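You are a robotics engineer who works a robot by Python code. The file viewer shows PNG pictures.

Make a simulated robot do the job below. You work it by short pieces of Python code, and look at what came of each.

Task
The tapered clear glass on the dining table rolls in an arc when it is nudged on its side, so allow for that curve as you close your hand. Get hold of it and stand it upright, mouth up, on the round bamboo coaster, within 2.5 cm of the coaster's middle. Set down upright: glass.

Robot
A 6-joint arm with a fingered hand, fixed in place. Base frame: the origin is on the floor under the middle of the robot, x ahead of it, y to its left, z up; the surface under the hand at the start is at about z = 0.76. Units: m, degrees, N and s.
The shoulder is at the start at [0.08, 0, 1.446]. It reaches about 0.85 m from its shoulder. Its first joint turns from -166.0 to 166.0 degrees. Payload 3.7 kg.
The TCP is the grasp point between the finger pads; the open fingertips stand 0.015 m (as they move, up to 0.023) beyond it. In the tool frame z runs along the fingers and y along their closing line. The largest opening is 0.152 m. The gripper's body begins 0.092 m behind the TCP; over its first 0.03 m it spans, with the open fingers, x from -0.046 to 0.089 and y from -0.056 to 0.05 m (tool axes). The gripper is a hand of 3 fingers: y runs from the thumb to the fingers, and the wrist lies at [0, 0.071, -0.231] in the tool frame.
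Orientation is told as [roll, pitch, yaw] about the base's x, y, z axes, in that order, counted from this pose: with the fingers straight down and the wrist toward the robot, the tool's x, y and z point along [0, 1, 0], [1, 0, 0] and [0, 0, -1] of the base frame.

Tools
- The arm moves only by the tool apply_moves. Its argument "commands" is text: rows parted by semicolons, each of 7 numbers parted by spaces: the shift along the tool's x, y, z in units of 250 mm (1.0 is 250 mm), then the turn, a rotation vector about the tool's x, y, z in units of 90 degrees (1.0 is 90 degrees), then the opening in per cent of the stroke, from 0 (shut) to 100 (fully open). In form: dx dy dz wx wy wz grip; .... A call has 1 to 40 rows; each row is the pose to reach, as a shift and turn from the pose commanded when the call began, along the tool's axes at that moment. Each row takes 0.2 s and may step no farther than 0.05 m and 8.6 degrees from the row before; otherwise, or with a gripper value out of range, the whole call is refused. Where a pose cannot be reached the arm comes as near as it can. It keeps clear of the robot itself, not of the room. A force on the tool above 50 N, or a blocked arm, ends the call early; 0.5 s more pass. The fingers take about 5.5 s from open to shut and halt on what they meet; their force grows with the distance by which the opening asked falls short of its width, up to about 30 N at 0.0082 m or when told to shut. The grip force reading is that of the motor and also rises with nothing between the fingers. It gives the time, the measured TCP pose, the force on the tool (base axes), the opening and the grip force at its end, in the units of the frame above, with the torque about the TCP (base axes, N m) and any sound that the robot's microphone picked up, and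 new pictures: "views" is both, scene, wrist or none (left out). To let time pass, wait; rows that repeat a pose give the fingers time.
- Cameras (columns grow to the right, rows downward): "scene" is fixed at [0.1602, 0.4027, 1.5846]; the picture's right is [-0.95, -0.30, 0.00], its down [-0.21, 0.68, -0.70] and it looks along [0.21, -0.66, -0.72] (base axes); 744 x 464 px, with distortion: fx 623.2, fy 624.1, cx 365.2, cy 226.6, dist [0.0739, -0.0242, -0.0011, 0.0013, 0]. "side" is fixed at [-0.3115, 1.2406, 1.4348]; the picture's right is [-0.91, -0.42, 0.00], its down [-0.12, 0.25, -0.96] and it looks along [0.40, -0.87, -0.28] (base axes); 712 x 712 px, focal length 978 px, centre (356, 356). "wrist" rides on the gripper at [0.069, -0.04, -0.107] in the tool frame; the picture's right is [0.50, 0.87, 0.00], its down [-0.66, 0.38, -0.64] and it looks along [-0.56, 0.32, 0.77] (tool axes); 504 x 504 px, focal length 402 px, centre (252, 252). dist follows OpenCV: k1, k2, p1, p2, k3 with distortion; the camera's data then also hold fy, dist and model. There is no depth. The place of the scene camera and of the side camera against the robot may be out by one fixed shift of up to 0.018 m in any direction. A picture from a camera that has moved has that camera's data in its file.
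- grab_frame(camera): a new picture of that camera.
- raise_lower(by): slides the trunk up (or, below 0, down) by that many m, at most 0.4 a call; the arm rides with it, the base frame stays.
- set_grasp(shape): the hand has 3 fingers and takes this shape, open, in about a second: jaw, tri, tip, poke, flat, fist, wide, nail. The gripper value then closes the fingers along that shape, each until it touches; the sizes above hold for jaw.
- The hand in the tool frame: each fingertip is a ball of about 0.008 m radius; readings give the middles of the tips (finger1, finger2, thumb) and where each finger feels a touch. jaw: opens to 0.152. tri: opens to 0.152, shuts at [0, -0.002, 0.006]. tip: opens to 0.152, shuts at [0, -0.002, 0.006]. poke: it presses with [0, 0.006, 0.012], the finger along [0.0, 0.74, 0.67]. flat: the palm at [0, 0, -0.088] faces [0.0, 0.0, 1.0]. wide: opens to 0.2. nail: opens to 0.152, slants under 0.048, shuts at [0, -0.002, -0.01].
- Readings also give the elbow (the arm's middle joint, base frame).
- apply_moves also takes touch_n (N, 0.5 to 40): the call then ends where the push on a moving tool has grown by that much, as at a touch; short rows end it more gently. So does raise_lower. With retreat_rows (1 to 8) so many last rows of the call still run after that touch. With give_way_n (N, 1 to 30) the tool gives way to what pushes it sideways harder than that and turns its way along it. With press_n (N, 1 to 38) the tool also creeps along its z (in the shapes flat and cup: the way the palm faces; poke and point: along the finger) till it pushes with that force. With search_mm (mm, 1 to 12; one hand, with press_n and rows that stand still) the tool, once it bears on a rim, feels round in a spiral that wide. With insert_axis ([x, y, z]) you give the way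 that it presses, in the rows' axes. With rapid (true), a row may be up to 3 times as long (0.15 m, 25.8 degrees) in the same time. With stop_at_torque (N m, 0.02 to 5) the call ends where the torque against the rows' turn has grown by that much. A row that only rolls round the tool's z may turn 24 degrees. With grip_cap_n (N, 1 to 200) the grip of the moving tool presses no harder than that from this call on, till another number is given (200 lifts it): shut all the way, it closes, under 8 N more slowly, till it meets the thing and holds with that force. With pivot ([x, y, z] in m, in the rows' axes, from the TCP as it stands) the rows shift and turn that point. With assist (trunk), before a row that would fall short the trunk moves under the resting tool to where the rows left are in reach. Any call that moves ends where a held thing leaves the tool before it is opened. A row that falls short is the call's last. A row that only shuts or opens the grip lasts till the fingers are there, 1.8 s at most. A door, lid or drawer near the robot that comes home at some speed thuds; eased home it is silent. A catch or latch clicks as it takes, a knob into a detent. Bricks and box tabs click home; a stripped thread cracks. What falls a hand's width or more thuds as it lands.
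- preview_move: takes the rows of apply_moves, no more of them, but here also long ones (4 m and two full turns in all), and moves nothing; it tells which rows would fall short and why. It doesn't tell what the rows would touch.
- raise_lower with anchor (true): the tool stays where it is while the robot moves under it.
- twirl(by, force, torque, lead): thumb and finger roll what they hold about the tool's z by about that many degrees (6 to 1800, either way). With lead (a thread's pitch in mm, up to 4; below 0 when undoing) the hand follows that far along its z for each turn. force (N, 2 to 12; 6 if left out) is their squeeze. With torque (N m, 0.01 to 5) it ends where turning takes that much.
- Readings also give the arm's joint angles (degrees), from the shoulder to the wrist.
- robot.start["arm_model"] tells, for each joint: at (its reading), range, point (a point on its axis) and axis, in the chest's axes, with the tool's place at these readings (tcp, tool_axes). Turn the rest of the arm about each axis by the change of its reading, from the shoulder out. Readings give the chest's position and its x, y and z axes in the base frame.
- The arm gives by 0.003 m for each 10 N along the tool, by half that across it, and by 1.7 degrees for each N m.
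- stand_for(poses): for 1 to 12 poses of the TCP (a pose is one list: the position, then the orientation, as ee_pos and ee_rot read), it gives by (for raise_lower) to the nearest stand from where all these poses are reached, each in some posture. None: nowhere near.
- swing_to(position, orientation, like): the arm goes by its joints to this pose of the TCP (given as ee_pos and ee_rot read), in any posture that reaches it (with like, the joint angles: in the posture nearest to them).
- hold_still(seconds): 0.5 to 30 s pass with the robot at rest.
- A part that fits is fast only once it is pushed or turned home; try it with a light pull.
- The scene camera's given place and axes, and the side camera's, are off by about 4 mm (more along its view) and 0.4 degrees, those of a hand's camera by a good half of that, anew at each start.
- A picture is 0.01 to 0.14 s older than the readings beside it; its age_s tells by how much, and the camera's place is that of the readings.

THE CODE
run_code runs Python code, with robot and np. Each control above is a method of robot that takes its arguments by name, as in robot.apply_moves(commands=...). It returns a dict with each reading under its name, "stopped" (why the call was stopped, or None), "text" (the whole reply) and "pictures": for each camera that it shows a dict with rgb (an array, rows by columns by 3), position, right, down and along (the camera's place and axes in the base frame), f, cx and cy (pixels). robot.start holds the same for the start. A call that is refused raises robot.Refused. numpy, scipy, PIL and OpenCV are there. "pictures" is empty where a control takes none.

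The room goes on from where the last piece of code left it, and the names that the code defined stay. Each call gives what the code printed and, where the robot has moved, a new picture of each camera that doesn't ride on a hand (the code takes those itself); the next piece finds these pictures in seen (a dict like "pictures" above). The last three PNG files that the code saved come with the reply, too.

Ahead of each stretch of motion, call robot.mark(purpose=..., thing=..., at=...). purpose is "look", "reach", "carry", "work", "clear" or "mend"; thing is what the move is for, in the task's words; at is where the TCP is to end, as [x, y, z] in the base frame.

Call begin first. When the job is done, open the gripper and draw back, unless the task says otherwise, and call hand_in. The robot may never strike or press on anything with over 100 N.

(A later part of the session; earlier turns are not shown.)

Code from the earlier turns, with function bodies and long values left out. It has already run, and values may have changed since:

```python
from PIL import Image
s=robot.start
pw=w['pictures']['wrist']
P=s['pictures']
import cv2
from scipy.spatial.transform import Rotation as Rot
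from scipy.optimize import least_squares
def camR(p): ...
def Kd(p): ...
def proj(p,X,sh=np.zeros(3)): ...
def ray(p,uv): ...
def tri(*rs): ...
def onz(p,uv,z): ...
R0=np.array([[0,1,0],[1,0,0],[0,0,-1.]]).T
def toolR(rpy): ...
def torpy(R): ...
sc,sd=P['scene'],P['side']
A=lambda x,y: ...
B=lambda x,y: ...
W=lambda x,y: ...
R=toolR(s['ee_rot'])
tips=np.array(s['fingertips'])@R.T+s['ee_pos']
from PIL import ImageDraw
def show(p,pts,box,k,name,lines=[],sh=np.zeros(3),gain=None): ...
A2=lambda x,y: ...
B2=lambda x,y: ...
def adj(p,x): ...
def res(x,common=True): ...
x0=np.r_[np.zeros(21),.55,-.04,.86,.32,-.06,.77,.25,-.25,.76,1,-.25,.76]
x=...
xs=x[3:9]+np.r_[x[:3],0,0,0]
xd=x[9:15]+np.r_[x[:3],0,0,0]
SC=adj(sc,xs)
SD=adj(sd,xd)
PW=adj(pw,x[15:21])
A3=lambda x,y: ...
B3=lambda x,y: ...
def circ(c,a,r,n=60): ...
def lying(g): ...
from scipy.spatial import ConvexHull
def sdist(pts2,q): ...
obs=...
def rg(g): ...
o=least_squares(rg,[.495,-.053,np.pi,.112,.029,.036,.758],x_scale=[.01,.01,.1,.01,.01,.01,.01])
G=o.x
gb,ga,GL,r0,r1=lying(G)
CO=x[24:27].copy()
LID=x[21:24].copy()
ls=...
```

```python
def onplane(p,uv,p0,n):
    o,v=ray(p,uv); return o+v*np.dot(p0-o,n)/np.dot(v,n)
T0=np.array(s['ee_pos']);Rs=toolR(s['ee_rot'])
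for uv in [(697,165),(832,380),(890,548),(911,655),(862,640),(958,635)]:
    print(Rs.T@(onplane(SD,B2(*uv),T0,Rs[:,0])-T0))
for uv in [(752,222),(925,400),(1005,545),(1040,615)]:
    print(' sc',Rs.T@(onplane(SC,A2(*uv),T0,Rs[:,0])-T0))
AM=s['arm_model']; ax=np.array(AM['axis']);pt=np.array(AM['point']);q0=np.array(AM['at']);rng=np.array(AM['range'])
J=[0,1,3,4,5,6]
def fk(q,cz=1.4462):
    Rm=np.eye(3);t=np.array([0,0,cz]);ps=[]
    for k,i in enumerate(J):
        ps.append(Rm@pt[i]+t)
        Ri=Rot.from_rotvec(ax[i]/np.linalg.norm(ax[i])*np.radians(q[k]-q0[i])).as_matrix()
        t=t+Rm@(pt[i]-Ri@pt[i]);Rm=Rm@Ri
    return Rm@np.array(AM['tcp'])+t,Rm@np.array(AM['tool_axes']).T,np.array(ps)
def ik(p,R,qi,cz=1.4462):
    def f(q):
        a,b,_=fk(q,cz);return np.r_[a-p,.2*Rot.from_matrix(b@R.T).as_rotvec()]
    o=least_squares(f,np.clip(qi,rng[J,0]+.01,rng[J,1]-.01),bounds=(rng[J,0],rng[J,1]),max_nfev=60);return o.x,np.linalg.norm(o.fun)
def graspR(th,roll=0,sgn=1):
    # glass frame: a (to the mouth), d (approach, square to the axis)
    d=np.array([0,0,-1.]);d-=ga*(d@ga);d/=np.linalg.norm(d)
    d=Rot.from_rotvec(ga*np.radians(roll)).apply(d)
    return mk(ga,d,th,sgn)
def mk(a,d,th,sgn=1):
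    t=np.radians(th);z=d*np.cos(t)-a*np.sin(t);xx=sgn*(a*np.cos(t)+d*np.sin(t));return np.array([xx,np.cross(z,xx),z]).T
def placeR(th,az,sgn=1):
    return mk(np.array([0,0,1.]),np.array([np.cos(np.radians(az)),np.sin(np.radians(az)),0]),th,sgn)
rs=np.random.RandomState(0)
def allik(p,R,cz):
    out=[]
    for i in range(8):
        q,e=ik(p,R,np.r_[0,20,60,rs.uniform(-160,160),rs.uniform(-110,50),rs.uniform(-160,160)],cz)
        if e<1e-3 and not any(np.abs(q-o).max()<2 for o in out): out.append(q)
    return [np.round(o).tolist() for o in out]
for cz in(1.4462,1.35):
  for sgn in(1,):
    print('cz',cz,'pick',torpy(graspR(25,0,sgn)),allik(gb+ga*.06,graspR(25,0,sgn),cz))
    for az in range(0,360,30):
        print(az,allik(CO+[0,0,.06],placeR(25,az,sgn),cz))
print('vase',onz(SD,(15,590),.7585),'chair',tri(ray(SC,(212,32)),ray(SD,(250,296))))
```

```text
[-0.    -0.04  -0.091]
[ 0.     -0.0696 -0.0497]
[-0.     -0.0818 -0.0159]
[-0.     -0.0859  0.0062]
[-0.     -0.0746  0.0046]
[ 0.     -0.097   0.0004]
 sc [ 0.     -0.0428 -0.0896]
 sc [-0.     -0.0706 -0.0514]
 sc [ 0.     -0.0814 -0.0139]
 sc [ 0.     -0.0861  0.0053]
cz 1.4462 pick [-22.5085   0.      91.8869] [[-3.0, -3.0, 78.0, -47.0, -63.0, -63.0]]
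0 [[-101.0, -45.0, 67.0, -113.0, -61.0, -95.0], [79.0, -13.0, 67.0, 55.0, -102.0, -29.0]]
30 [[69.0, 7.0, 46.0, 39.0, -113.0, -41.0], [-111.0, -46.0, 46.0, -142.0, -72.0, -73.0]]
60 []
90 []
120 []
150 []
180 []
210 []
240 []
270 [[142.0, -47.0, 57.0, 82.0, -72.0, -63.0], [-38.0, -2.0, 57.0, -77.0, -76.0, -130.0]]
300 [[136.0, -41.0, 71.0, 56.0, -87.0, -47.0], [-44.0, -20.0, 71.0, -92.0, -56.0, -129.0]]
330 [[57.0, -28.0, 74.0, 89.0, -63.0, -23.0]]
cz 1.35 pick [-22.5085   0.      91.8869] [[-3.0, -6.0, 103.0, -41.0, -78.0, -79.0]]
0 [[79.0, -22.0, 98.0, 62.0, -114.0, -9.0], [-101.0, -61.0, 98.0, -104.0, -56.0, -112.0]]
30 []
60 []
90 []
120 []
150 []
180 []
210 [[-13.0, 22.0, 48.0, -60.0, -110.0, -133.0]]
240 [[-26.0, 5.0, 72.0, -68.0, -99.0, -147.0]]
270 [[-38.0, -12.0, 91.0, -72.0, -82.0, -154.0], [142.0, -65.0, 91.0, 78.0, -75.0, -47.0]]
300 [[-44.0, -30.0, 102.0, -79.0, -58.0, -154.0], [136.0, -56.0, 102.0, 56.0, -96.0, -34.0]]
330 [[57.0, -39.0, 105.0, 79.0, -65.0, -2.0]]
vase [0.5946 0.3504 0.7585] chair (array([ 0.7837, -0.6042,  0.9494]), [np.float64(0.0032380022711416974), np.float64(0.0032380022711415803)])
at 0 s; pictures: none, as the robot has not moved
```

```python
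from scipy.optimize import minimize,brentq
def finger(u): # u=1 open, 0 shut
    a=np.radians(np.array([3.0,-29,-49])*(1-u)+np.array([35,19,9.5])*u)
    P_=[np.array([.040,-.091])]
    for l,t in zip((.051,.036,.0222),a): P_.append(P_[-1]+l*np.array([np.sin(t),np.cos(t)]))
    return np.array(P_)
print([finger(u)[-1] for u in(0,.5,1)])
dirs=[np.array([np.cos(t),np.sin(t),0]) for t in np.radians([30,150,270])]
def fpts(i,u,n=25):
    F=finger(u);out=[];rr=[];rad=[.011,.0105,.0095,.0082]
    for k in range(3):
        t=np.linspace(0,1,n)[:,None];q=F[k]*(1-t)+F[k+1]*t
        out.append(q[:,:1]*dirs[i]+q[:,1:]*np.array([0,0,1.]));rr.append(rad[k]*(1-t[:,0])+rad[k+1]*t[:,0])
    return np.concatenate(out),np.concatenate(rr)
def gdist(X,b,a):
    d=X-b;sx=d@a;rv=d-np.outer(sx,a);r=np.linalg.norm(rv,axis=1);e=rv/r[:,None]
    tv=np.array([GL,r1-r0]);t=np.clip((sx*tv[0]+(r-r0)*tv[1])/(tv@tv),0,1)
    C=b+np.outer(t*GL,a)+e*(r0+t*(r1-r0))[:,None]
    D=np.linalg.norm(X-C,axis=1);sg=np.where((r<r0+t*(r1-r0))&(t>0)&(t<1),-1,1)
    return D*sg,C,t*GL
def contacts(p,R,us,b=None,a=None):
    b=gb if b is None else b;a=ga if a is None else a
    out=[]
    for i in range(3):
        X,rr=fpts(i,us[i]);X=X@R.T+p;D,C,sx=gdist(X,b,a);k=np.argmin(D-rr)
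        out.append((D[k]-rr[k],C[k],(C[k]-X[k])/D[k],sx[k],(X[:,2]-rr).min(),k))
    return out
def gpose(th,sax,dep,c,psi):
    R=graspR(th); d=graspR(0)[:,2]
    R=Rot.from_rotvec(d*psi).as_matrix()@R
    return gb+ga*sax+d*dep-R[:,1]*c-R[:,2]*.014,R
def solve(th,sax,dep):
    f=lambda v:[k[0] for k in contacts(*gpose(th,sax,dep,v[0],v[1]),[v[2]]*3)]
    o=least_squares(f,[-.013,0,.6],x_scale=[.01,.1,.1]);return o.x
def needmu(cs,g,N=15,m=.22):
    com=gb+ga*.045;Am=np.zeros((7,9))
    for i,k in enumerate(cs):
        r=k[1]-com;Am[:3,3*i:3*i+3]=np.eye(3);Am[3:6,3*i:3*i+3]=np.array([[0,-r[2],r[1]],[r[2],0,-r[0]],[-r[1],r[0],0]])
    Am[6,6:]=cs[2][2];b=np.r_[-m*9.81*g,0,0,0,N];f0=np.linalg.lstsq(Am,b,rcond=None)[0];Z=np.linalg.svd(Am)[2][7:].T
    def mu(v):
        f=(f0+Z@v).reshape(3,3);return max(np.arctan2(np.linalg.norm(np.cross(f[i],cs[i][2])),f[i]@cs[i][2]) for i in range(3))
    return np.tan(minimize(mu,[.5,.5],method='Nelder-Mead',options=dict(initial_simplex=[[0,0],[2,0],[0,2]])).fun)
for th in(0,10,15,20,25,30):
  for sax in (.055,.06):
    for dep in(0,.005,.01,.015):
        v=solve(th,sax,dep);p,R=gpose(th,sax,dep,v[0],v[1]);cs=contacts(p,R,[v[2]]*3)
        clr=min(min(k[4] for k in contacts(p,R,[u]*3)) for u in(v[2],.7,.8))-.7585
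        if clr<0: continue
        X,rr=fpts(1,v[2]);low=(((X@R.T+p)-gb)@ga-rr).min()
        print(th,sax,dep,'c %.4f psi %.1f u %.2f'%(v[0],np.degrees(v[1]),v[2]),'s',np.array([k[3] for k in cs]),'clr %.4f low %.4f'%(clr,low),'mu %.2f %.2f'%(needmu(cs,np.array([0,0,-1.])),needmu(cs,-ga)))
print('near chair',onz(SD,(340,540),.95),onz(SD,(160,702),.95))
```

```text
[array([0.0085, 0.006 ]), array([0.046, 0.014]), array([0.0846, 0.0067])]
0 0.055 0 c -0.0132 psi 2.5 u 0.59 s [0.0995 0.0078 0.0571] clr 0.0214 low -0.0084 mu 0.11 0.03
0 0.055 0.005 c -0.0131 psi 2.5 u 0.58 s [0.0996 0.0077 0.0571] clr 0.0164 low -0.0083 mu 0.06 0.10
0 0.055 0.01 c -0.0131 psi 2.5 u 0.57 s [0.0999 0.0072 0.0571] clr 0.0114 low -0.0080 mu 0.11 0.16
0 0.055 0.015 c -0.0132 psi 2.5 u 0.56 s [0.1004 0.0069 0.0571] clr 0.0064 low -0.0077 mu 0.11 0.16
0 0.06 0 c -0.0132 psi 2.5 u 0.59 s [0.1047 0.0125 0.0621] clr 0.0216 low -0.0035 mu 0.13 0.03
0 0.06 0.005 c -0.0132 psi 2.5 u 0.59 s [0.1048 0.0124 0.0621] clr 0.0166 low -0.0034 mu 0.07 0.10
0 0.06 0.01 c -0.0132 psi 2.5 u 0.58 s [0.1053 0.0119 0.0621] clr 0.0116 low -0.0031 mu 0.11 0.14
0 0.06 0.015 c -0.0133 psi 2.5 u 0.56 s [0.1056 0.0117 0.0621] clr 0.0066 low -0.0028 mu 0.12 0.16
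10 0.055 0 c -0.0127 psi 2.7 u 0.58 s [0.1    0.0088 0.0573] clr 0.0172 low -0.0024 mu 0.29 0.20
10 0.055 0.005 c -0.0130 psi 2.0 u 0.58 s [0.1026 0.0093 0.0568] clr 0.0123 low -0.0018 mu 0.12 0.14
10 0.055 0.01 c -0.0132 psi 1.7 u 0.57 s [0.1045 0.0101 0.0569] clr 0.0073 low -0.0012 mu 0.11 0.16
10 0.055 0.015 c -0.0133 psi 1.7 u 0.56 s [0.107  0.0107 0.0576] clr 0.0023 low -0.0005 mu 0.07 0.16
10 0.06 0 c -0.0128 psi 2.8 u 0.59 s [0.1053 0.0135 0.0623] clr 0.0175 low 0.0025 mu 0.30 0.20
10 0.06 0.005 c -0.0130 psi 2.1 u 0.59 s [0.1082 0.014  0.0618] clr 0.0125 low 0.0030 mu 0.13 0.13
10 0.06 0.01 c -0.0132 psi 1.8 u 0.58 s [0.1097 0.0148 0.0619] clr 0.0075 low 0.0036 mu 0.13 0.16
10 0.06 0.015 c -0.0133 psi 1.7 u 0.56 s [0.1101 0.0155 0.0626] clr 0.0025 low 0.0043 mu 0.16 0.19
15 0.055 0 c -0.0122 psi 3.2 u 0.58 s [0.1011 0.0098 0.0576] clr 0.0126 low 0.0004 mu 0.37 0.27
15 0.055 0.005 c -0.0127 psi 2.1 u 0.58 s [0.1044 0.0103 0.0569] clr 0.0076 low 0.0011 mu 0.19 0.17
15 0.055 0.01 c -0.0131 psi 1.6 u 0.57 s [0.1088 0.0111 0.0569] clr 0.0026 low 0.0018 mu 0.07 0.11
15 0.06 0 c -0.0123 psi 3.2 u 0.58 s [0.1063 0.0145 0.0626] clr 0.0128 low 0.0052 mu 0.38 0.27
15 0.06 0.005 c -0.0128 psi 2.2 u 0.58 s [0.1096 0.0151 0.0619] clr 0.0078 low 0.0059 mu 0.21 0.17
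15 0.06 0.01 c -0.0131 psi 1.4 u 0.58 s [0.1101 0.016  0.0618] clr 0.0029 low 0.0067 mu 0.20 0.22
20 0.055 0 c -0.0116 psi 3.8 u 0.57 s [0.1018 0.0111 0.058 ] clr 0.0074 low 0.0026 mu 0.45 0.36
20 0.055 0.005 c -0.0122 psi 2.4 u 0.57 s [0.109  0.0117 0.0571] clr 0.0025 low 0.0032 mu 0.23 0.14
20 0.06 0 c -0.0117 psi 3.8 u 0.57 s [0.1069 0.0159 0.0631] clr 0.0076 low 0.0073 mu 0.47 0.36
20 0.06 0.005 c -0.0123 psi 2.4 u 0.58 s [0.1101 0.0165 0.062 ] clr 0.0027 low 0.0080 mu 0.29 0.22
25 0.055 0 c -0.0108 psi 4.5 u 0.56 s [0.1025 0.0128 0.0585] clr 0.0024 low 0.0043 mu 0.54 0.45
25 0.06 0 c -0.0109 psi 4.5 u 0.56 s [0.1076 0.0176 0.0636] clr 0.0026 low 0.0090 mu 0.56 0.45
near chair [0.0945 0.3801 0.95  ] [0.1036 0.6885 0.95  ]
at 0 s; pictures: none, as the robot has not moved
```

```python
from scipy.spatial.transform import Slerp
ZT=.7585
cmd=[T0.copy(),Rs.copy()]
def rows(path):
    p0,R_=cmd;out=[]
    for p,R,g in path:
        v=np.r_[R_.T@(p-p0)/.25,Rot.from_matrix(R_.T@R).as_rotvec(degrees=True)/90]
        out.append(' '.join('%.5f'%k for k in v)+' %.1f'%g)
    return '; '.join(out)
def go(path,**kw):
    r=robot.apply_moves(commands=rows(path),**kw);print(r['text'])
    if r['stopped']: cmd[:]=[np.array(r['ee_pos']),toolR(r['ee_rot'])]
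    else: cmd[:]=[path[-1][0].copy(),path[-1][1].copy()]
    print('aim',path[-1][0],torpy(path[-1][1]));return r
def slerp(Ra,Rb,t): return Ra@Rot.from_rotvec(Rot.from_matrix(Ra.T@Rb).as_rotvec()*t).as_matrix()
ease=lambda t:(lambda t:t*t*(3-2*t))(np.clip(t,0,1))
def jard(X):
    dr=np.linalg.norm(X[:,:2]-LID[:2],axis=1)-.035;dz=X[:,2]-LID[2]
    return np.where((dr>0)&(dz>0),np.hypot(dr,dz),np.maximum(dr,dz))
TH,SAX,DEP=15,.058,.005
v=solve(TH,SAX,DEP);pg,Rg=gpose(TH,SAX,DEP,v[0],v[1]);print(v,pg,torpy(Rg))
pre=pg+Rg[:,1]*.004-Rg[:,2]*.062
c1=pre-Rg[:,2]*.06
N=20;path1=[]
for i in range(1,N+1):
    t=ease(i/N);path1.append(((1-t)**2*T0+2*t*(1-t)*c1+t*t*pre,slerp(Rs,Rg,ease(i/(N-1))),100-20*min(1,i/10)))
q=q0[J]
for p,R,g in path1:
    q,e=ik(p,R,q);cs=contacts(p,R,[g/100]*3)
    jd=min((jard(fpts(i,g/100)[0]@R.T+p)-fpts(i,g/100)[1]).min() for i in range(3))
    print(p,np.round(q),'%.4f glass %.3f jar %.3f'%(e,min(k[0] for k in cs),jd))
print(robot.preview_move(commands=rows(path1))['text'])
```

```text
[-0.0127  0.0374  0.5813] [ 0.4308 -0.0431  0.7987] [-12.5102   0.0932  89.7456]
[ 0.5306 -0.0681  0.9224] [   7.   50.   25.   -6. -115.   -8.] 0.0016 glass 0.087 jar 0.058
[ 0.5253 -0.0669  0.9222] [   7.   50.   25.   -7. -115.  -10.] 0.0055 glass 0.085 jar 0.056
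[ 0.5174 -0.065   0.9217] [   6.   49.   25.   -9. -115.  -13.] 0.0114 glass 0.084 jar 0.055
[ 0.5073 -0.0627  0.9209] [   5.   48.   26.  -12. -115.  -16.] 0.0190 glass 0.082 jar 0.056
[ 0.4958 -0.06    0.9197] [   4.   47.   27.  -15. -115.  -20.] 0.0275 glass 0.079 jar 0.058
[ 0.4837 -0.0571  0.918 ] [   3.   44.   31.  -18. -115.  -26.] 0.0364 glass 0.077 jar 0.054
[ 0.4715 -0.0541  0.9156] [   2.   35.   47.  -23. -115.  -34.] 0.0439 glass 0.074 jar 0.050
[ 0.4598 -0.0513  0.9125] [   2.   19.   76.  -28. -115.  -45.] 0.0386 glass 0.071 jar 0.047
[ 0.449  -0.0487  0.9088] [  -0.   15.   83.  -32. -115.  -51.] 0.0286 glass 0.068 jar 0.044
[ 0.4397 -0.0463  0.9044] [  -2.   12.   87.  -34. -115.  -56.] 0.0163 glass 0.065 jar 0.040
[ 0.4319 -0.0442  0.8993] [  -4.   10.   90.  -37. -115.  -61.] 0.0026 glass 0.061 jar 0.037
[ 0.4257 -0.0426  0.8938] [  -5.    8.   92.  -39. -111.  -65.] 0.0000 glass 0.058 jar 0.035
[ 0.4213 -0.0413  0.888 ] [  -6.    5.   94.  -40. -107.  -69.] 0.0000 glass 0.055 jar 0.035
[ 0.4184 -0.0403  0.882 ] [  -6.    3.   95.  -40. -102.  -72.] 0.0000 glass 0.051 jar 0.036
[ 0.4168 -0.0397  0.8762] [ -6.   1.  96. -41. -98. -74.] 0.0000 glass 0.047 jar 0.037
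[ 0.4162 -0.0393  0.8709] [ -7.  -0.  96. -41. -94. -76.] 0.0000 glass 0.042 jar 0.039
[ 0.4164 -0.0391  0.8662] [ -7.  -1.  96. -41. -91. -78.] 0.0000 glass 0.038 jar 0.041
[ 0.4168 -0.039   0.8625] [ -6.  -1.  95. -41. -88. -79.] 0.0000 glass 0.035 jar 0.042
[ 0.4172 -0.039   0.8601] [ -6.  -1.  95. -41. -87. -79.] 0.0000 glass 0.033 jar 0.042
[ 0.4174 -0.039   0.8593] [ -6.  -1.  95. -41. -87. -79.] 0.0000 glass 0.032 jar 0.041
would fall short: row 2, 3, 4, 5, 6, 7, 8, 9, 10, 11, 12, 13, 14, 15, 16, 17, 18, 19, 20 (row 2: joint 5 at its end (1 is at the shoulder); short by 0.007 m and 2.0 degrees; another posture of the arm reaches the last pose; with assist the robot looks for a place from which the rows are in reach)
fingertips at the last pose, as now bent (base frame): [[0.348, 0.003, 0.838], [0.491, 0.002, 0.869], [0.419, -0.123, 0.854]]
at 0 s; pictures: scene, side
```

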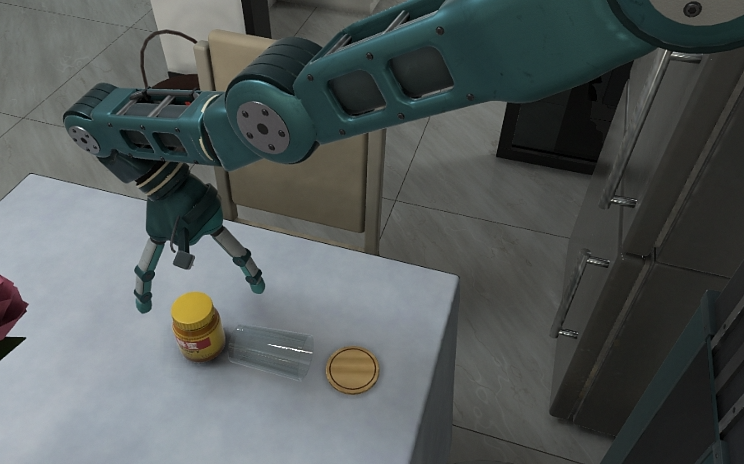

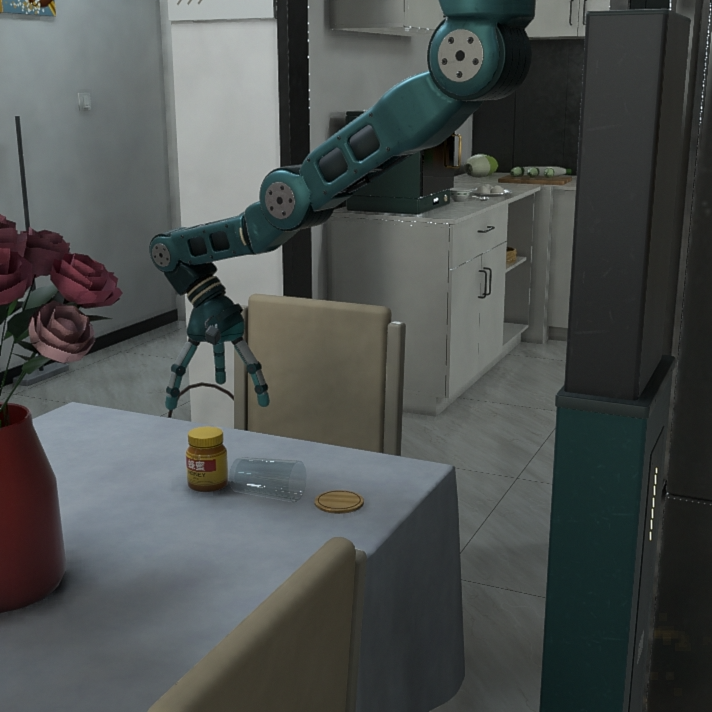

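```python
qpre,_=ik(pre,Rg,q);qs=q0[J].copy()
def chk(path,q,glass=True,cz=1.4462):
    pp,Rp=cmd
    for p,R,g in path:
        q,e=ik(p,R,q,cz);cs=contacts(p,R,[g/100]*3)
        jd=min((jard(fpts(i,g/100)[0]@R.T+p)-fpts(i,g/100)[1]).min() for i in range(3))
        print(p,np.round(torpy(R)),np.round(q),'%.4f glass %.3f jar %.3f tab %.3f step %.3f %.1f'%(e,min(k[0] for k in cs),jd,min(k[4] for k in cs)-ZT,np.linalg.norm(p-pp),np.degrees(Rot.from_matrix(Rp.T@R).magnitude())));pp,Rp=p,R
    return q
N=19;path1=[]
for i in range(1,N+1):
    t=ease(i/N);p=(1-t)**2*T0+2*t*(1-t)*c1+t*t*pre;qq=qs+(qpre-qs)*t
    o=least_squares(lambda a:fk(np.r_[a,qq[3:]])[0]-p,qq[:3]);R=fk(np.r_[o.x,qq[3:]])[1]
    path1.append((p,R if i<N else Rg,100-20*min(1,i/10)))
chk(path1,qs)
print(robot.preview_move(commands=rows(path1))['text'])
for az in (240,255,270,285,300):
    print(az,ik(CO+[0,0,.062],placeR(15,az),[-38,-2,57,-77,-76,-130]),ik(CO+[0,0,.11]-placeR(15,az)[:,2]*.08,placeR(15,az),[-38,-2,57,-77,-76,-130]))
print(robot.stand_for(poses=[list(pg)+list(torpy(Rg)),list(CO+[0,0,.06])+list(torpy(placeR(15,270)))])['text'])
```

```text
[ 0.5304 -0.068   0.9224] [0. 1. 1.] [   7.   50.   24.   -6. -115.   -9.] 0.0000 glass 0.088 jar 0.057 tab 0.148 step 0.002 1.0
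[ 0.5246 -0.0667  0.9222] [1. 2. 2.] [   7.   52.   21.   -6. -114.  -10.] 0.0000 glass 0.089 jar 0.056 tab 0.145 step 0.006 2.4
[ 0.5159 -0.0647  0.9216] [2. 4. 5.] [   7.   53.   16.   -8. -113.  -13.] 0.0000 glass 0.090 jar 0.055 tab 0.142 step 0.009 3.5
[ 0.505  -0.0621  0.9207] [3. 6. 9.] [   7.   53.   15.  -10. -114.  -17.] 0.0000 glass 0.091 jar 0.055 tab 0.137 step 0.011 4.4
[ 0.4927 -0.0592  0.9193] [ 5.  8. 13.] [   6.   53.   15.  -12. -115.  -21.] 0.0006 glass 0.091 jar 0.046 tab 0.132 step 0.013 5.2
[ 0.4798 -0.0561  0.9173] [ 7. 10. 19.] [   5.   57.    2.  -14. -109.  -25.] 0.0000 glass 0.088 jar 0.037 tab 0.126 step 0.013 5.8
[ 0.4671 -0.0531  0.9145] [10. 11. 25.] [   5.   57.    2.  -17. -109.  -30.] 0.0012 glass 0.075 jar 0.029 tab 0.120 step 0.013 6.4
[ 0.4551 -0.0502  0.911 ] [-18. -29.  37.] [  1.  53.   2. -20. -87. -20.] 0.1343 glass 0.041 jar 0.075 tab 0.101 step 0.013 48.6
[ 0.4444 -0.0475  0.9068] [-20. -26.  44.] [ -1.  52.   2. -24. -86. -23.] 0.1383 glass 0.041 jar 0.071 tab 0.099 step 0.012 6.9
[ 0.4354 -0.0452  0.9018] [-21. -23.  51.] [ -3.  51.   2. -28. -86. -25.] 0.1399 glass 0.040 jar 0.065 tab 0.098 step 0.011 7.2
[ 0.4281 -0.0432  0.8962] [-21. -20.  57.] [ -5.  49.   2. -31. -85. -28.] 0.1392 glass 0.040 jar 0.059 tab 0.096 step 0.009 7.4
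[ 0.4227 -0.0417  0.8902] [-21. -16.  64.] [ -7.  48.   2. -35. -84. -31.] 0.1365 glass 0.040 jar 0.053 tab 0.094 step 0.008 7.4
[ 0.4191 -0.0406  0.8839] [-20. -12.  70.] [ -8.  47.   2. -38. -83. -34.] 0.1322 glass 0.040 jar 0.048 tab 0.092 step 0.007 7.2
[ 0.4171 -0.0398  0.8777] [-19.  -9.  75.] [-10.  46.   2. -41. -82. -37.] 0.1268 glass 0.040 jar 0.044 tab 0.086 step 0.007 6.7
[ 0.4163 -0.0393  0.8719] [-17.  -6.  80.] [-11.  45.   2. -44. -81. -40.] 0.1208 glass 0.039 jar 0.041 tab 0.080 step 0.006 6.1
[ 0.4163 -0.0391  0.8669] [-16.  -3.  84.] [-11.  45.   2. -46. -80. -43.] 0.1150 glass 0.038 jar 0.040 tab 0.075 step 0.005 5.2
[ 0.4168 -0.039   0.8628] [-14.  -1.  87.] [-12.  44.   2. -48. -79. -45.] 0.1100 glass 0.035 jar 0.040 tab 0.071 step 0.004 4.0
[ 0.4172 -0.039   0.8602] [-13.  -0.  89.] [-12.  44.   2. -49. -79. -47.] 0.1066 glass 0.033 jar 0.041 tab 0.069 step 0.003 2.6
[ 0.4174 -0.039   0.8593] [-13.   0.  90.] [-12.  44.   2. -49. -78. -47.] 0.1053 glass 0.032 jar 0.041 tab 0.068 step 0.001 0.9
would fall short: row 8, 9, 10, 11, 12, 13, 14, 15, 16, 17, 18, 19 (row 8: joint 3 at its end (1 is at the shoulder); short by 0.014 m and 49.0 degrees; another posture of the arm reaches the last pose; with assist the robot looks for a place from which the rows are in reach)
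fingertips at the last pose, as now bent (base frame): [[0.348, 0.003, 0.838], [0.491, 0.002, 0.869], [0.419, -0.123, 0.854]]
240 (array([ -27.9524,   24.3942,   13.4912,  -69.1645,  -85.9373, -114.1472]), np.float64(0.025338205845192023)) (array([ -34.0915,   33.0106,   13.49  ,  -65.2112,  -95.4365, -121.4792]), np.float64(0.013693815890247218))
255 (array([ -34.6161,   20.3869,   13.4924,  -76.3355,  -83.1453, -112.9667]), np.float64(0.0103977800752003)) (array([ -43.1456,   19.0485,   35.8325,  -70.6689,  -97.0401, -132.1787]), np.float64(6.590241218296781e-10))
270 (array([ -41.1921,    8.9049,   29.3024,  -82.709 ,  -81.1696, -118.9784]), np.float64(5.109143558648295e-09)) (array([ -53.2317,    4.8563,   57.2859,  -74.1226,  -95.235 , -140.4099]), np.float64(1.773707767854185e-09))
285 (array([ -47.0957,   -3.7768,   46.4372,  -88.6412,  -75.6202, -123.9514]), np.float64(2.526461825518526e-09)) (array([ -64.798 ,   -6.4994,   70.2178,  -75.8456,  -92.6898, -142.7292]), np.float64(3.950045881158662e-13))
300 (array([ -51.1821,  -13.2308,   54.8972,  -97.185 ,  -68.3601, -122.5214]), np.float64(1.01722414345861e-10)) (array([ -79.8647,  -16.7365,   78.835 ,  -75.7457,  -92.3499, -141.1427]), np.float64(2.8474272285250645e-10))
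by: -0.1
at 0 s; pictures: scene, side
```

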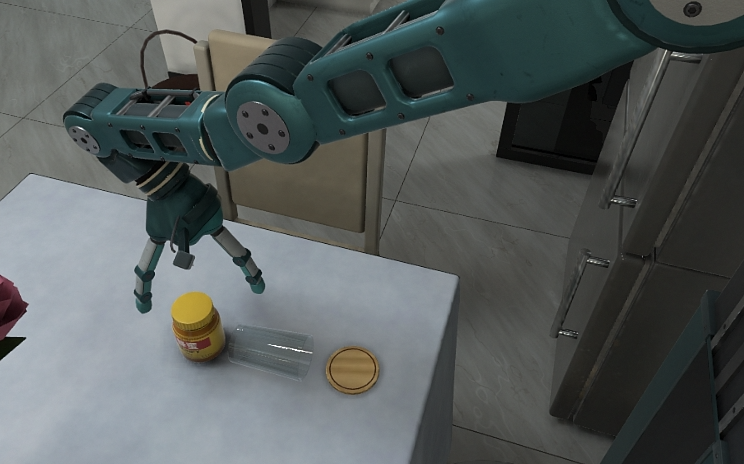

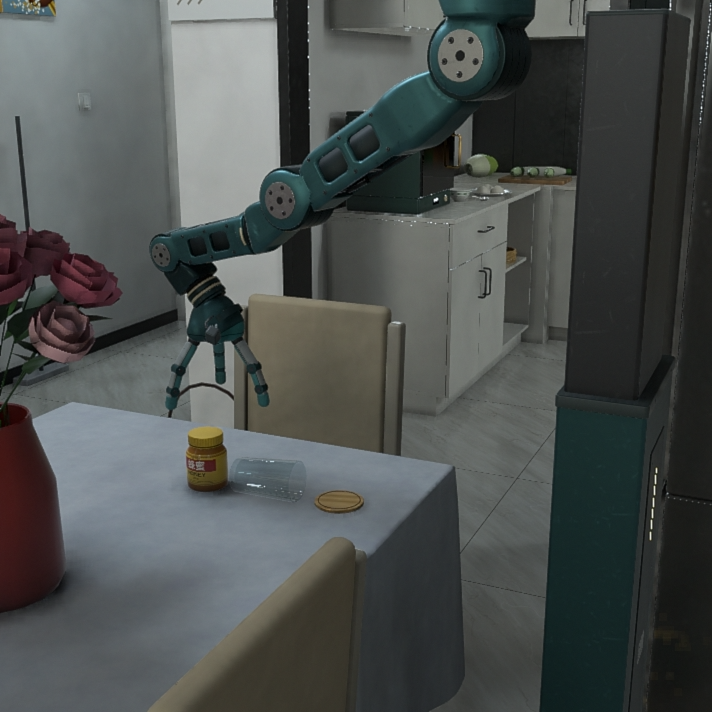

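```python
N=18
qpre,_=ik(pre,Rg,[-6,-1,95,-41,-87,-79]);print(qpre)
pathJ=[(*fk(qs+(qpre-qs)*ease(i/N))[:2],100-20*min(1,i/10)) for i in range(1,N+1)]
chk(pathJ,qs)
print(robot.preview_move(commands=rows(pathJ))['text'])
```

```text
[ -6.404   -1.4543  94.7481 -41.2713 -87.3032 -79.0089]
[ 0.5332 -0.0681  0.9211] [ 0. -0.  1.] [   7.   49.   26.   -6. -115.   -9.] 0.0000 glass 0.085 jar 0.057 tab 0.147 step 0.002 0.9
[ 0.534  -0.0663  0.9155] [ 0. -1.  3.] [   7.   48.   28.   -7. -114.  -10.] 0.0000 glass 0.078 jar 0.053 tab 0.139 step 0.006 2.3
[ 0.5349 -0.0634  0.9071] [ 0. -3.  6.] [   6.   46.   31.   -8. -113.  -13.] 0.0000 glass 0.068 jar 0.047 tab 0.128 step 0.009 3.6
[ 0.5351 -0.0596  0.8969] [ 0. -5. 10.] [   6.   43.   34.  -10. -112.  -17.] 0.0000 glass 0.055 jar 0.041 tab 0.115 step 0.011 4.7
[ 0.534  -0.0551  0.8859] [-0. -7. 16.] [   5.   40.   39.  -12. -110.  -21.] 0.0000 glass 0.042 jar 0.036 tab 0.101 step 0.012 5.7
[ 0.5312 -0.0501  0.875 ] [-1. -9. 22.] [   4.   37.   44.  -15. -108.  -26.] 0.0000 glass 0.030 jar 0.025 tab 0.087 step 0.012 6.5
[ 0.5261 -0.0449  0.865 ] [ -2. -10.  29.] [   3.   33.   49.  -17. -106.  -32.] 0.0000 glass 0.020 jar 0.012 tab 0.075 step 0.012 7.1
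[ 0.5187 -0.0401  0.8565] [ -4. -11.  36.] [   2.   28.   54.  -20. -104.  -38.] 0.0000 glass 0.012 jar -0.001 tab 0.065 step 0.012 7.5
[ 0.5089 -0.0359  0.8499] [ -6. -12.  44.] [   1.   24.   60.  -23. -101.  -44.] 0.0000 glass 0.007 jar -0.010 tab 0.058 step 0.013 7.7
[ 0.4971 -0.0328  0.8455] [ -8. -12.  52.] [ -1.  20.  66. -26. -99. -49.] 0.0000 glass 0.005 jar -0.013 tab 0.054 step 0.013 7.7
[ 0.484  -0.031   0.8434] [ -9. -11.  60.] [ -2.  16.  72. -29. -97. -55.] 0.0000 glass 0.006 jar -0.014 tab 0.053 step 0.013 7.6
[ 0.4702 -0.0305  0.8435] [-11.  -9.  67.] [ -3.  12.  77. -32. -95. -61.] 0.0000 glass 0.010 jar -0.013 tab 0.055 step 0.014 7.2
[ 0.4566 -0.0312  0.8453] [-12.  -7.  73.] [ -4.   8.  82. -34. -93. -66.] 0.0000 glass 0.015 jar -0.001 tab 0.059 step 0.014 6.6
[ 0.4441 -0.0328  0.8485] [-12.  -5.  79.] [ -5.   5.  86. -37. -91. -70.] 0.0000 glass 0.020 jar 0.012 tab 0.061 step 0.013 5.9
[ 0.4332 -0.0349  0.8522] [-12.  -3.  83.] [ -5.   2.  90. -39. -89. -74.] 0.0000 glass 0.026 jar 0.024 tab 0.063 step 0.012 4.9
[ 0.4248 -0.0369  0.8557] [-13.  -1.  87.] [ -6.   0.  92. -40. -88. -77.] 0.0000 glass 0.031 jar 0.033 tab 0.066 step 0.009 3.7
[ 0.4193 -0.0384  0.8583] [-13.  -0.  89.] [ -6.  -1.  94. -41. -88. -78.] 0.0000 glass 0.031 jar 0.039 tab 0.068 step 0.006 2.4
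[ 0.4174 -0.039   0.8593] [-13.   0.  90.] [ -6.  -1.  95. -41. -87. -79.] 0.0000 glass 0.032 jar 0.041 tab 0.068 step 0.002 0.8
every row is in reach
fingertips at the last pose, as now bent (base frame): [[0.348, 0.003, 0.838], [0.491, 0.002, 0.869], [0.419, -0.123, 0.854]]
at 0 s; pictures: scene, side
```

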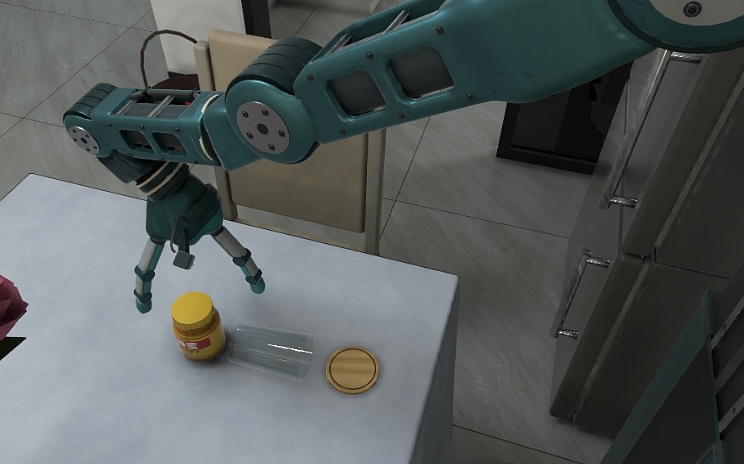

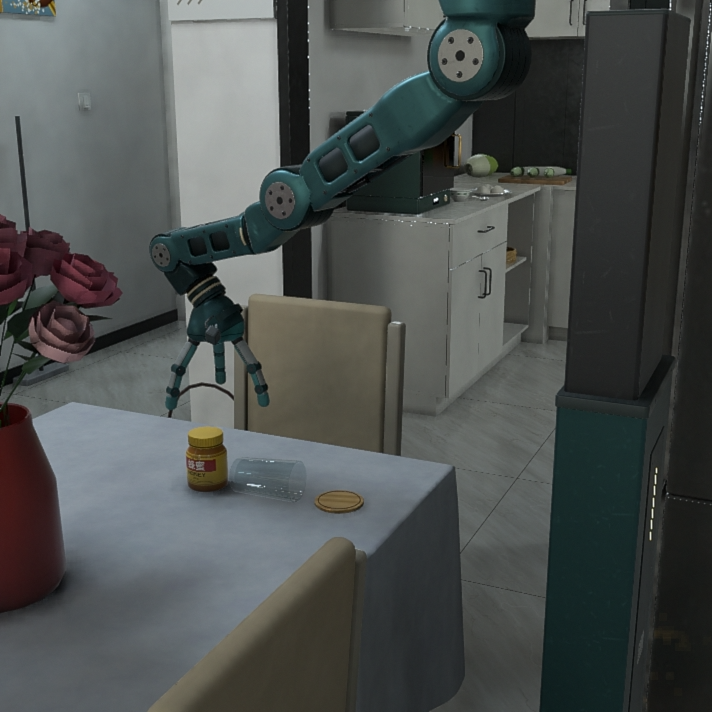

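```python
N=19;path1=[]
for i in range(1,N+1):
    e=ease(i/N);t=e**1.2
    R=Rot.from_euler('y',-7*np.sin(np.pi*e**.8),degrees=True).as_matrix()@fk(qs+(qpre-qs)*e)[1]
    path1.append(((1-t)**2*T0+2*t*(1-t)*c1+t*t*pre,R,100-20*min(1,i/10)))
chk(path1,qs)
print(robot.preview_move(commands=rows(path1))['text'])
```

```text
[ 0.5316 -0.0683  0.9225] [ 0. -1.  1.] [   7.   49.   26.   -6. -115.   -9.] 0.0025 glass 0.086 jar 0.058 tab 0.147 step 0.001 1.1
[ 0.5285 -0.0676  0.9223] [ 0. -3.  2.] [   7.   48.   28.   -6. -115.  -11.] 0.0084 glass 0.083 jar 0.059 tab 0.144 step 0.003 2.6
[ 0.5226 -0.0662  0.9221] [-0. -5.  5.] [   7.   46.   32.   -8. -115.  -14.] 0.0173 glass 0.078 jar 0.059 tab 0.140 step 0.006 3.9
[ 0.5142 -0.0643  0.9215] [-0. -8.  9.] [   7.   42.   39.  -10. -115.  -18.] 0.0275 glass 0.074 jar 0.060 tab 0.135 step 0.009 4.9
[ 0.5036 -0.0618  0.9206] [ -1. -11.  14.] [   7.   29.   62.  -13. -115.  -25.] 0.0337 glass 0.069 jar 0.063 tab 0.130 step 0.011 5.7
[ 0.4915 -0.0589  0.9192] [ -3. -14.  20.] [   7.   20.   78.  -15. -115.  -31.] 0.0292 glass 0.064 jar 0.063 tab 0.125 step 0.013 6.3
[ 0.4786 -0.0559  0.9171] [ -5. -16.  27.] [   6.   15.   86.  -18. -115.  -37.] 0.0206 glass 0.060 jar 0.061 tab 0.121 step 0.013 6.8
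[ 0.4656 -0.0527  0.9142] [ -7. -17.  34.] [   5.   12.   92.  -21. -115.  -43.] 0.0103 glass 0.057 jar 0.060 tab 0.116 step 0.014 7.1
[ 0.4534 -0.0497  0.9104] [-10. -17.  42.] [   3.    9.   96.  -24. -115.  -49.] 0.0000 glass 0.054 jar 0.058 tab 0.113 step 0.013 7.2
[ 0.4424 -0.047   0.9058] [-12. -16.  49.] [   2.    6.   99.  -27. -111.  -54.] 0.0000 glass 0.052 jar 0.055 tab 0.109 step 0.012 7.3
[ 0.4332 -0.0446  0.9003] [-13. -14.  57.] [   1.    3.  101.  -29. -107.  -59.] 0.0000 glass 0.050 jar 0.051 tab 0.105 step 0.011 7.2
[ 0.426  -0.0427  0.8941] [-14. -12.  63.] [  -0.    1.  101.  -31. -103.  -64.] 0.0000 glass 0.048 jar 0.047 tab 0.102 step 0.010 7.0
[ 0.421  -0.0412  0.8875] [-15. -10.  70.] [  -2.   -0.  101.  -33. -100.  -68.] 0.0000 glass 0.046 jar 0.043 tab 0.098 step 0.008 6.7
[ 0.4179 -0.0401  0.8807] [-15.  -7.  75.] [ -3.  -1. 100. -36. -96. -71.] 0.0000 glass 0.044 jar 0.041 tab 0.092 step 0.008 6.2
[ 0.4165 -0.0395  0.8741] [-14.  -5.  80.] [ -4.  -2.  99. -37. -93. -74.] 0.0000 glass 0.042 jar 0.040 tab 0.085 step 0.007 5.4
[ 0.4162 -0.0391  0.8683] [-14.  -3.  84.] [ -5.  -2.  97. -39. -91. -76.] 0.0000 glass 0.040 jar 0.040 tab 0.078 step 0.006 4.5
[ 0.4167 -0.039   0.8635] [-13.  -1.  87.] [ -6.  -2.  96. -40. -89. -78.] 0.0000 glass 0.036 jar 0.040 tab 0.073 step 0.005 3.5
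[ 0.4172 -0.039   0.8604] [-13.  -0.  89.] [ -6.  -1.  95. -41. -88. -79.] 0.0000 glass 0.033 jar 0.041 tab 0.069 step 0.003 2.2
[ 0.4174 -0.039   0.8593] [-13.   0.  90.] [ -6.  -1.  95. -41. -87. -79.] 0.0000 glass 0.032 jar 0.041 tab 0.068 step 0.001 0.8
would fall short: row 2, 3, 4, 5, 6, 7, 8, 9, 10, 11, 12, 13, 14, 15, 16, 17, 18, 19 (row 2: joint 5 at its end (1 is at the shoulder); short by 0.005 m and 3.0 degrees; another posture of the arm reaches the last pose; with assist the robot looks for a place from which the rows are in reach)
fingertips at the last pose, as now bent (base frame): [[0.348, 0.003, 0.838], [0.491, 0.002, 0.869], [0.419, -0.123, 0.854]]
at 0 s; pictures: scene, side
```

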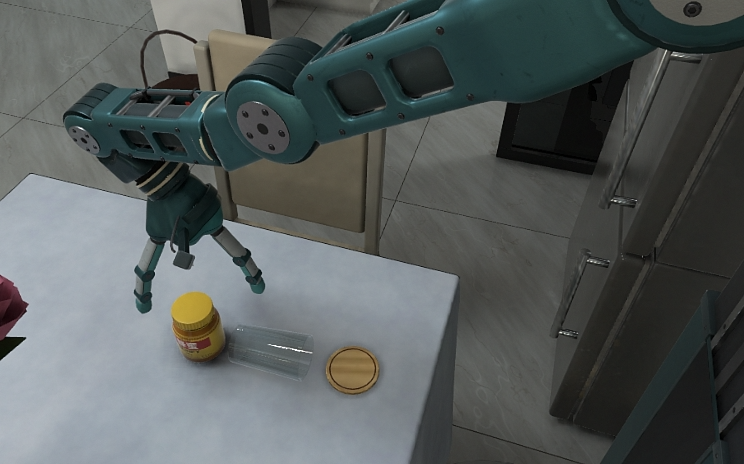

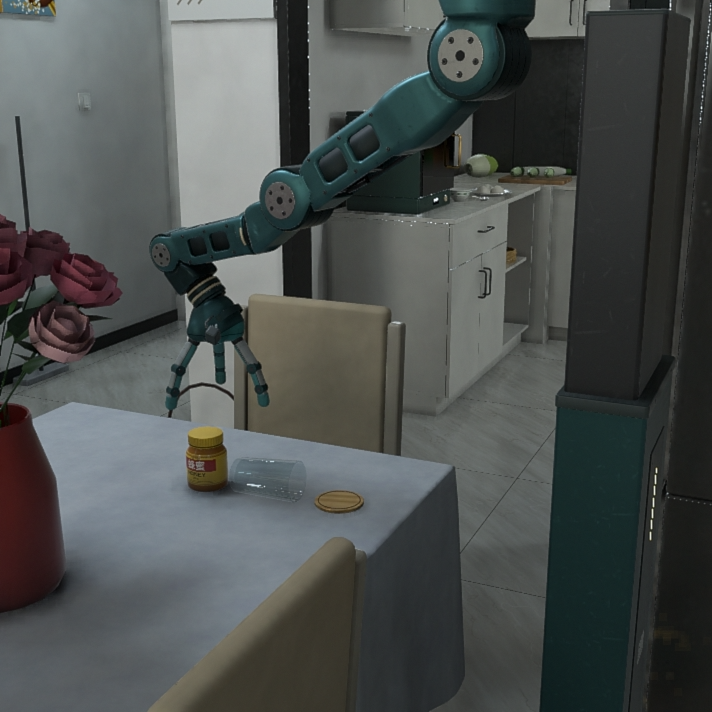

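```python
def handpts(u,n=5):
    L_=[fpts(i,u,n) for i in range(3)];return np.concatenate([a for a,b in L_]),np.concatenate([b for a,b in L_])
def qpath(a,e,qa,qb): return qa+(qb-qa)*e+sum(a[6*k:6*k+6]*np.sin((k+1)*np.pi*e) for k in range(len(a)//6))
es=np.linspace(0,1,21);HP=[handpts(1-.2*min(1,e/.5)) for e in es]
def cost(a):
    r=[];prev=None
    for e,(H,rr) in zip(es,HP):
        q=qpath(a,e,qs,qpre);p,R,_=fk(q);X=H@R.T+p
        r+=[8*max(0,.03-(jard(X)-rr).min()),8*max(0,.028-(gdist(X,gb,ga)[0]-rr).min()),.02*max(0,(-115.17+min(6,15*e))-q[4]),.02*max(0,25-q[2])]
        if prev: r+=list(p-prev[0])+list(.15*Rot.from_matrix(prev[1].T@R).as_rotvec())+list(.001*(q-prev[2]))
        prev=(p,R,q)
    return np.array(r)
o=least_squares(cost,np.zeros(12),max_nfev=40,diff_step=None);aa=o.x;print(aa,o.cost)
N=18
path1=[(*fk(qpath(aa,ease(i/N),qs,qpre))[:2],100-20*min(1,i/9)) for i in range(1,N+1)]
chk(path1,qs)
print(robot.preview_move(commands=rows(path1))['text'])
```

```text
[-1.2731 -3.006  12.0976 -8.5252 -6.1513 -6.6453  0.1209  2.8657 -6.6249
 -0.4954  1.1466  0.5861] 0.0026069918458832666
[ 0.5332 -0.0687  0.9218] [-0. -0.  1.] [   7.   50.   26.   -6. -115.   -9.] 0.0000 glass 0.086 jar 0.057 tab 0.147 step 0.001 1.1
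[ 0.534  -0.0687  0.9181] [-0. -1.  4.] [   7.   48.   28.   -8. -115.  -11.] 0.0000 glass 0.081 jar 0.053 tab 0.142 step 0.004 2.7
[ 0.5348 -0.0687  0.9127] [-1. -2.  8.] [   6.   47.   31.  -10. -114.  -15.] 0.0000 glass 0.076 jar 0.047 tab 0.135 step 0.005 4.3
[ 0.5353 -0.0683  0.9064] [-2. -3. 13.] [   5.   44.   34.  -13. -113.  -19.] 0.0000 glass 0.070 jar 0.040 tab 0.127 step 0.006 5.6
[ 0.5349 -0.0674  0.8998] [-3. -4. 20.] [   4.   41.   39.  -17. -112.  -25.] 0.0000 glass 0.064 jar 0.034 tab 0.118 step 0.007 6.6
[ 0.5328 -0.0656  0.8938] [-5. -5. 27.] [   3.   37.   46.  -21. -111.  -31.] 0.0000 glass 0.060 jar 0.029 tab 0.110 step 0.007 7.3
[ 0.5278 -0.0627  0.8895] [-7. -6. 34.] [   2.   32.   54.  -25. -110.  -37.] 0.0000 glass 0.058 jar 0.029 tab 0.105 step 0.007 7.7
[ 0.5188 -0.0587  0.8875] [-9. -7. 42.] [   1.   27.   63.  -29. -109.  -44.] 0.0000 glass 0.056 jar 0.031 tab 0.102 step 0.010 7.8
[ 0.5055 -0.0544  0.8881] [-11.  -7.  49.] [  -1.   21.   72.  -32. -107.  -50.] 0.0000 glass 0.056 jar 0.031 tab 0.101 step 0.014 7.6
[ 0.4894 -0.0503  0.8901] [-13.  -7.  57.] [  -2.   16.   81.  -34. -105.  -56.] 0.0000 glass 0.057 jar 0.035 tab 0.103 step 0.017 7.2
[ 0.4728 -0.0469  0.8913] [-14.  -7.  63.] [  -3.   11.   88.  -36. -103.  -61.] 0.0000 glass 0.058 jar 0.037 tab 0.103 step 0.017 6.7
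[ 0.4578 -0.0443  0.8898] [-15.  -5.  70.] [  -4.    7.   92.  -38. -100.  -66.] 0.0000 glass 0.058 jar 0.036 tab 0.100 step 0.015 6.2
[ 0.4455 -0.0425  0.8852] [-15.  -4.  75.] [ -5.   4.  95. -39. -97. -70.] 0.0000 glass 0.053 jar 0.031 tab 0.094 step 0.013 5.7
[ 0.4357 -0.0412  0.8784] [-15.  -3.  80.] [ -5.   2.  95. -40. -94. -73.] 0.0000 glass 0.045 jar 0.030 tab 0.087 step 0.012 5.1
[ 0.4281 -0.0402  0.871 ] [-14.  -2.  84.] [ -6.   0.  95. -40. -91. -76.] 0.0000 glass 0.038 jar 0.031 tab 0.080 step 0.011 4.3
[ 0.4224 -0.0395  0.8648] [-13.  -1.  87.] [ -6.  -1.  95. -41. -89. -77.] 0.0000 glass 0.034 jar 0.036 tab 0.074 step 0.008 3.3
[ 0.4187 -0.0391  0.8607] [-13.  -0.  89.] [ -6.  -1.  95. -41. -88. -79.] 0.0000 glass 0.032 jar 0.040 tab 0.070 step 0.006 2.1
[ 0.4174 -0.039   0.8593] [-13.   0.  90.] [ -6.  -1.  95. -41. -87. -79.] 0.0000 glass 0.032 jar 0.041 tab 0.068 step 0.002 0.8
every row is in reach
fingertips at the last pose, as now bent (base frame): [[0.348, 0.003, 0.838], [0.491, 0.002, 0.869], [0.419, -0.123, 0.854]]
at 0 s; pictures: scene, side
```

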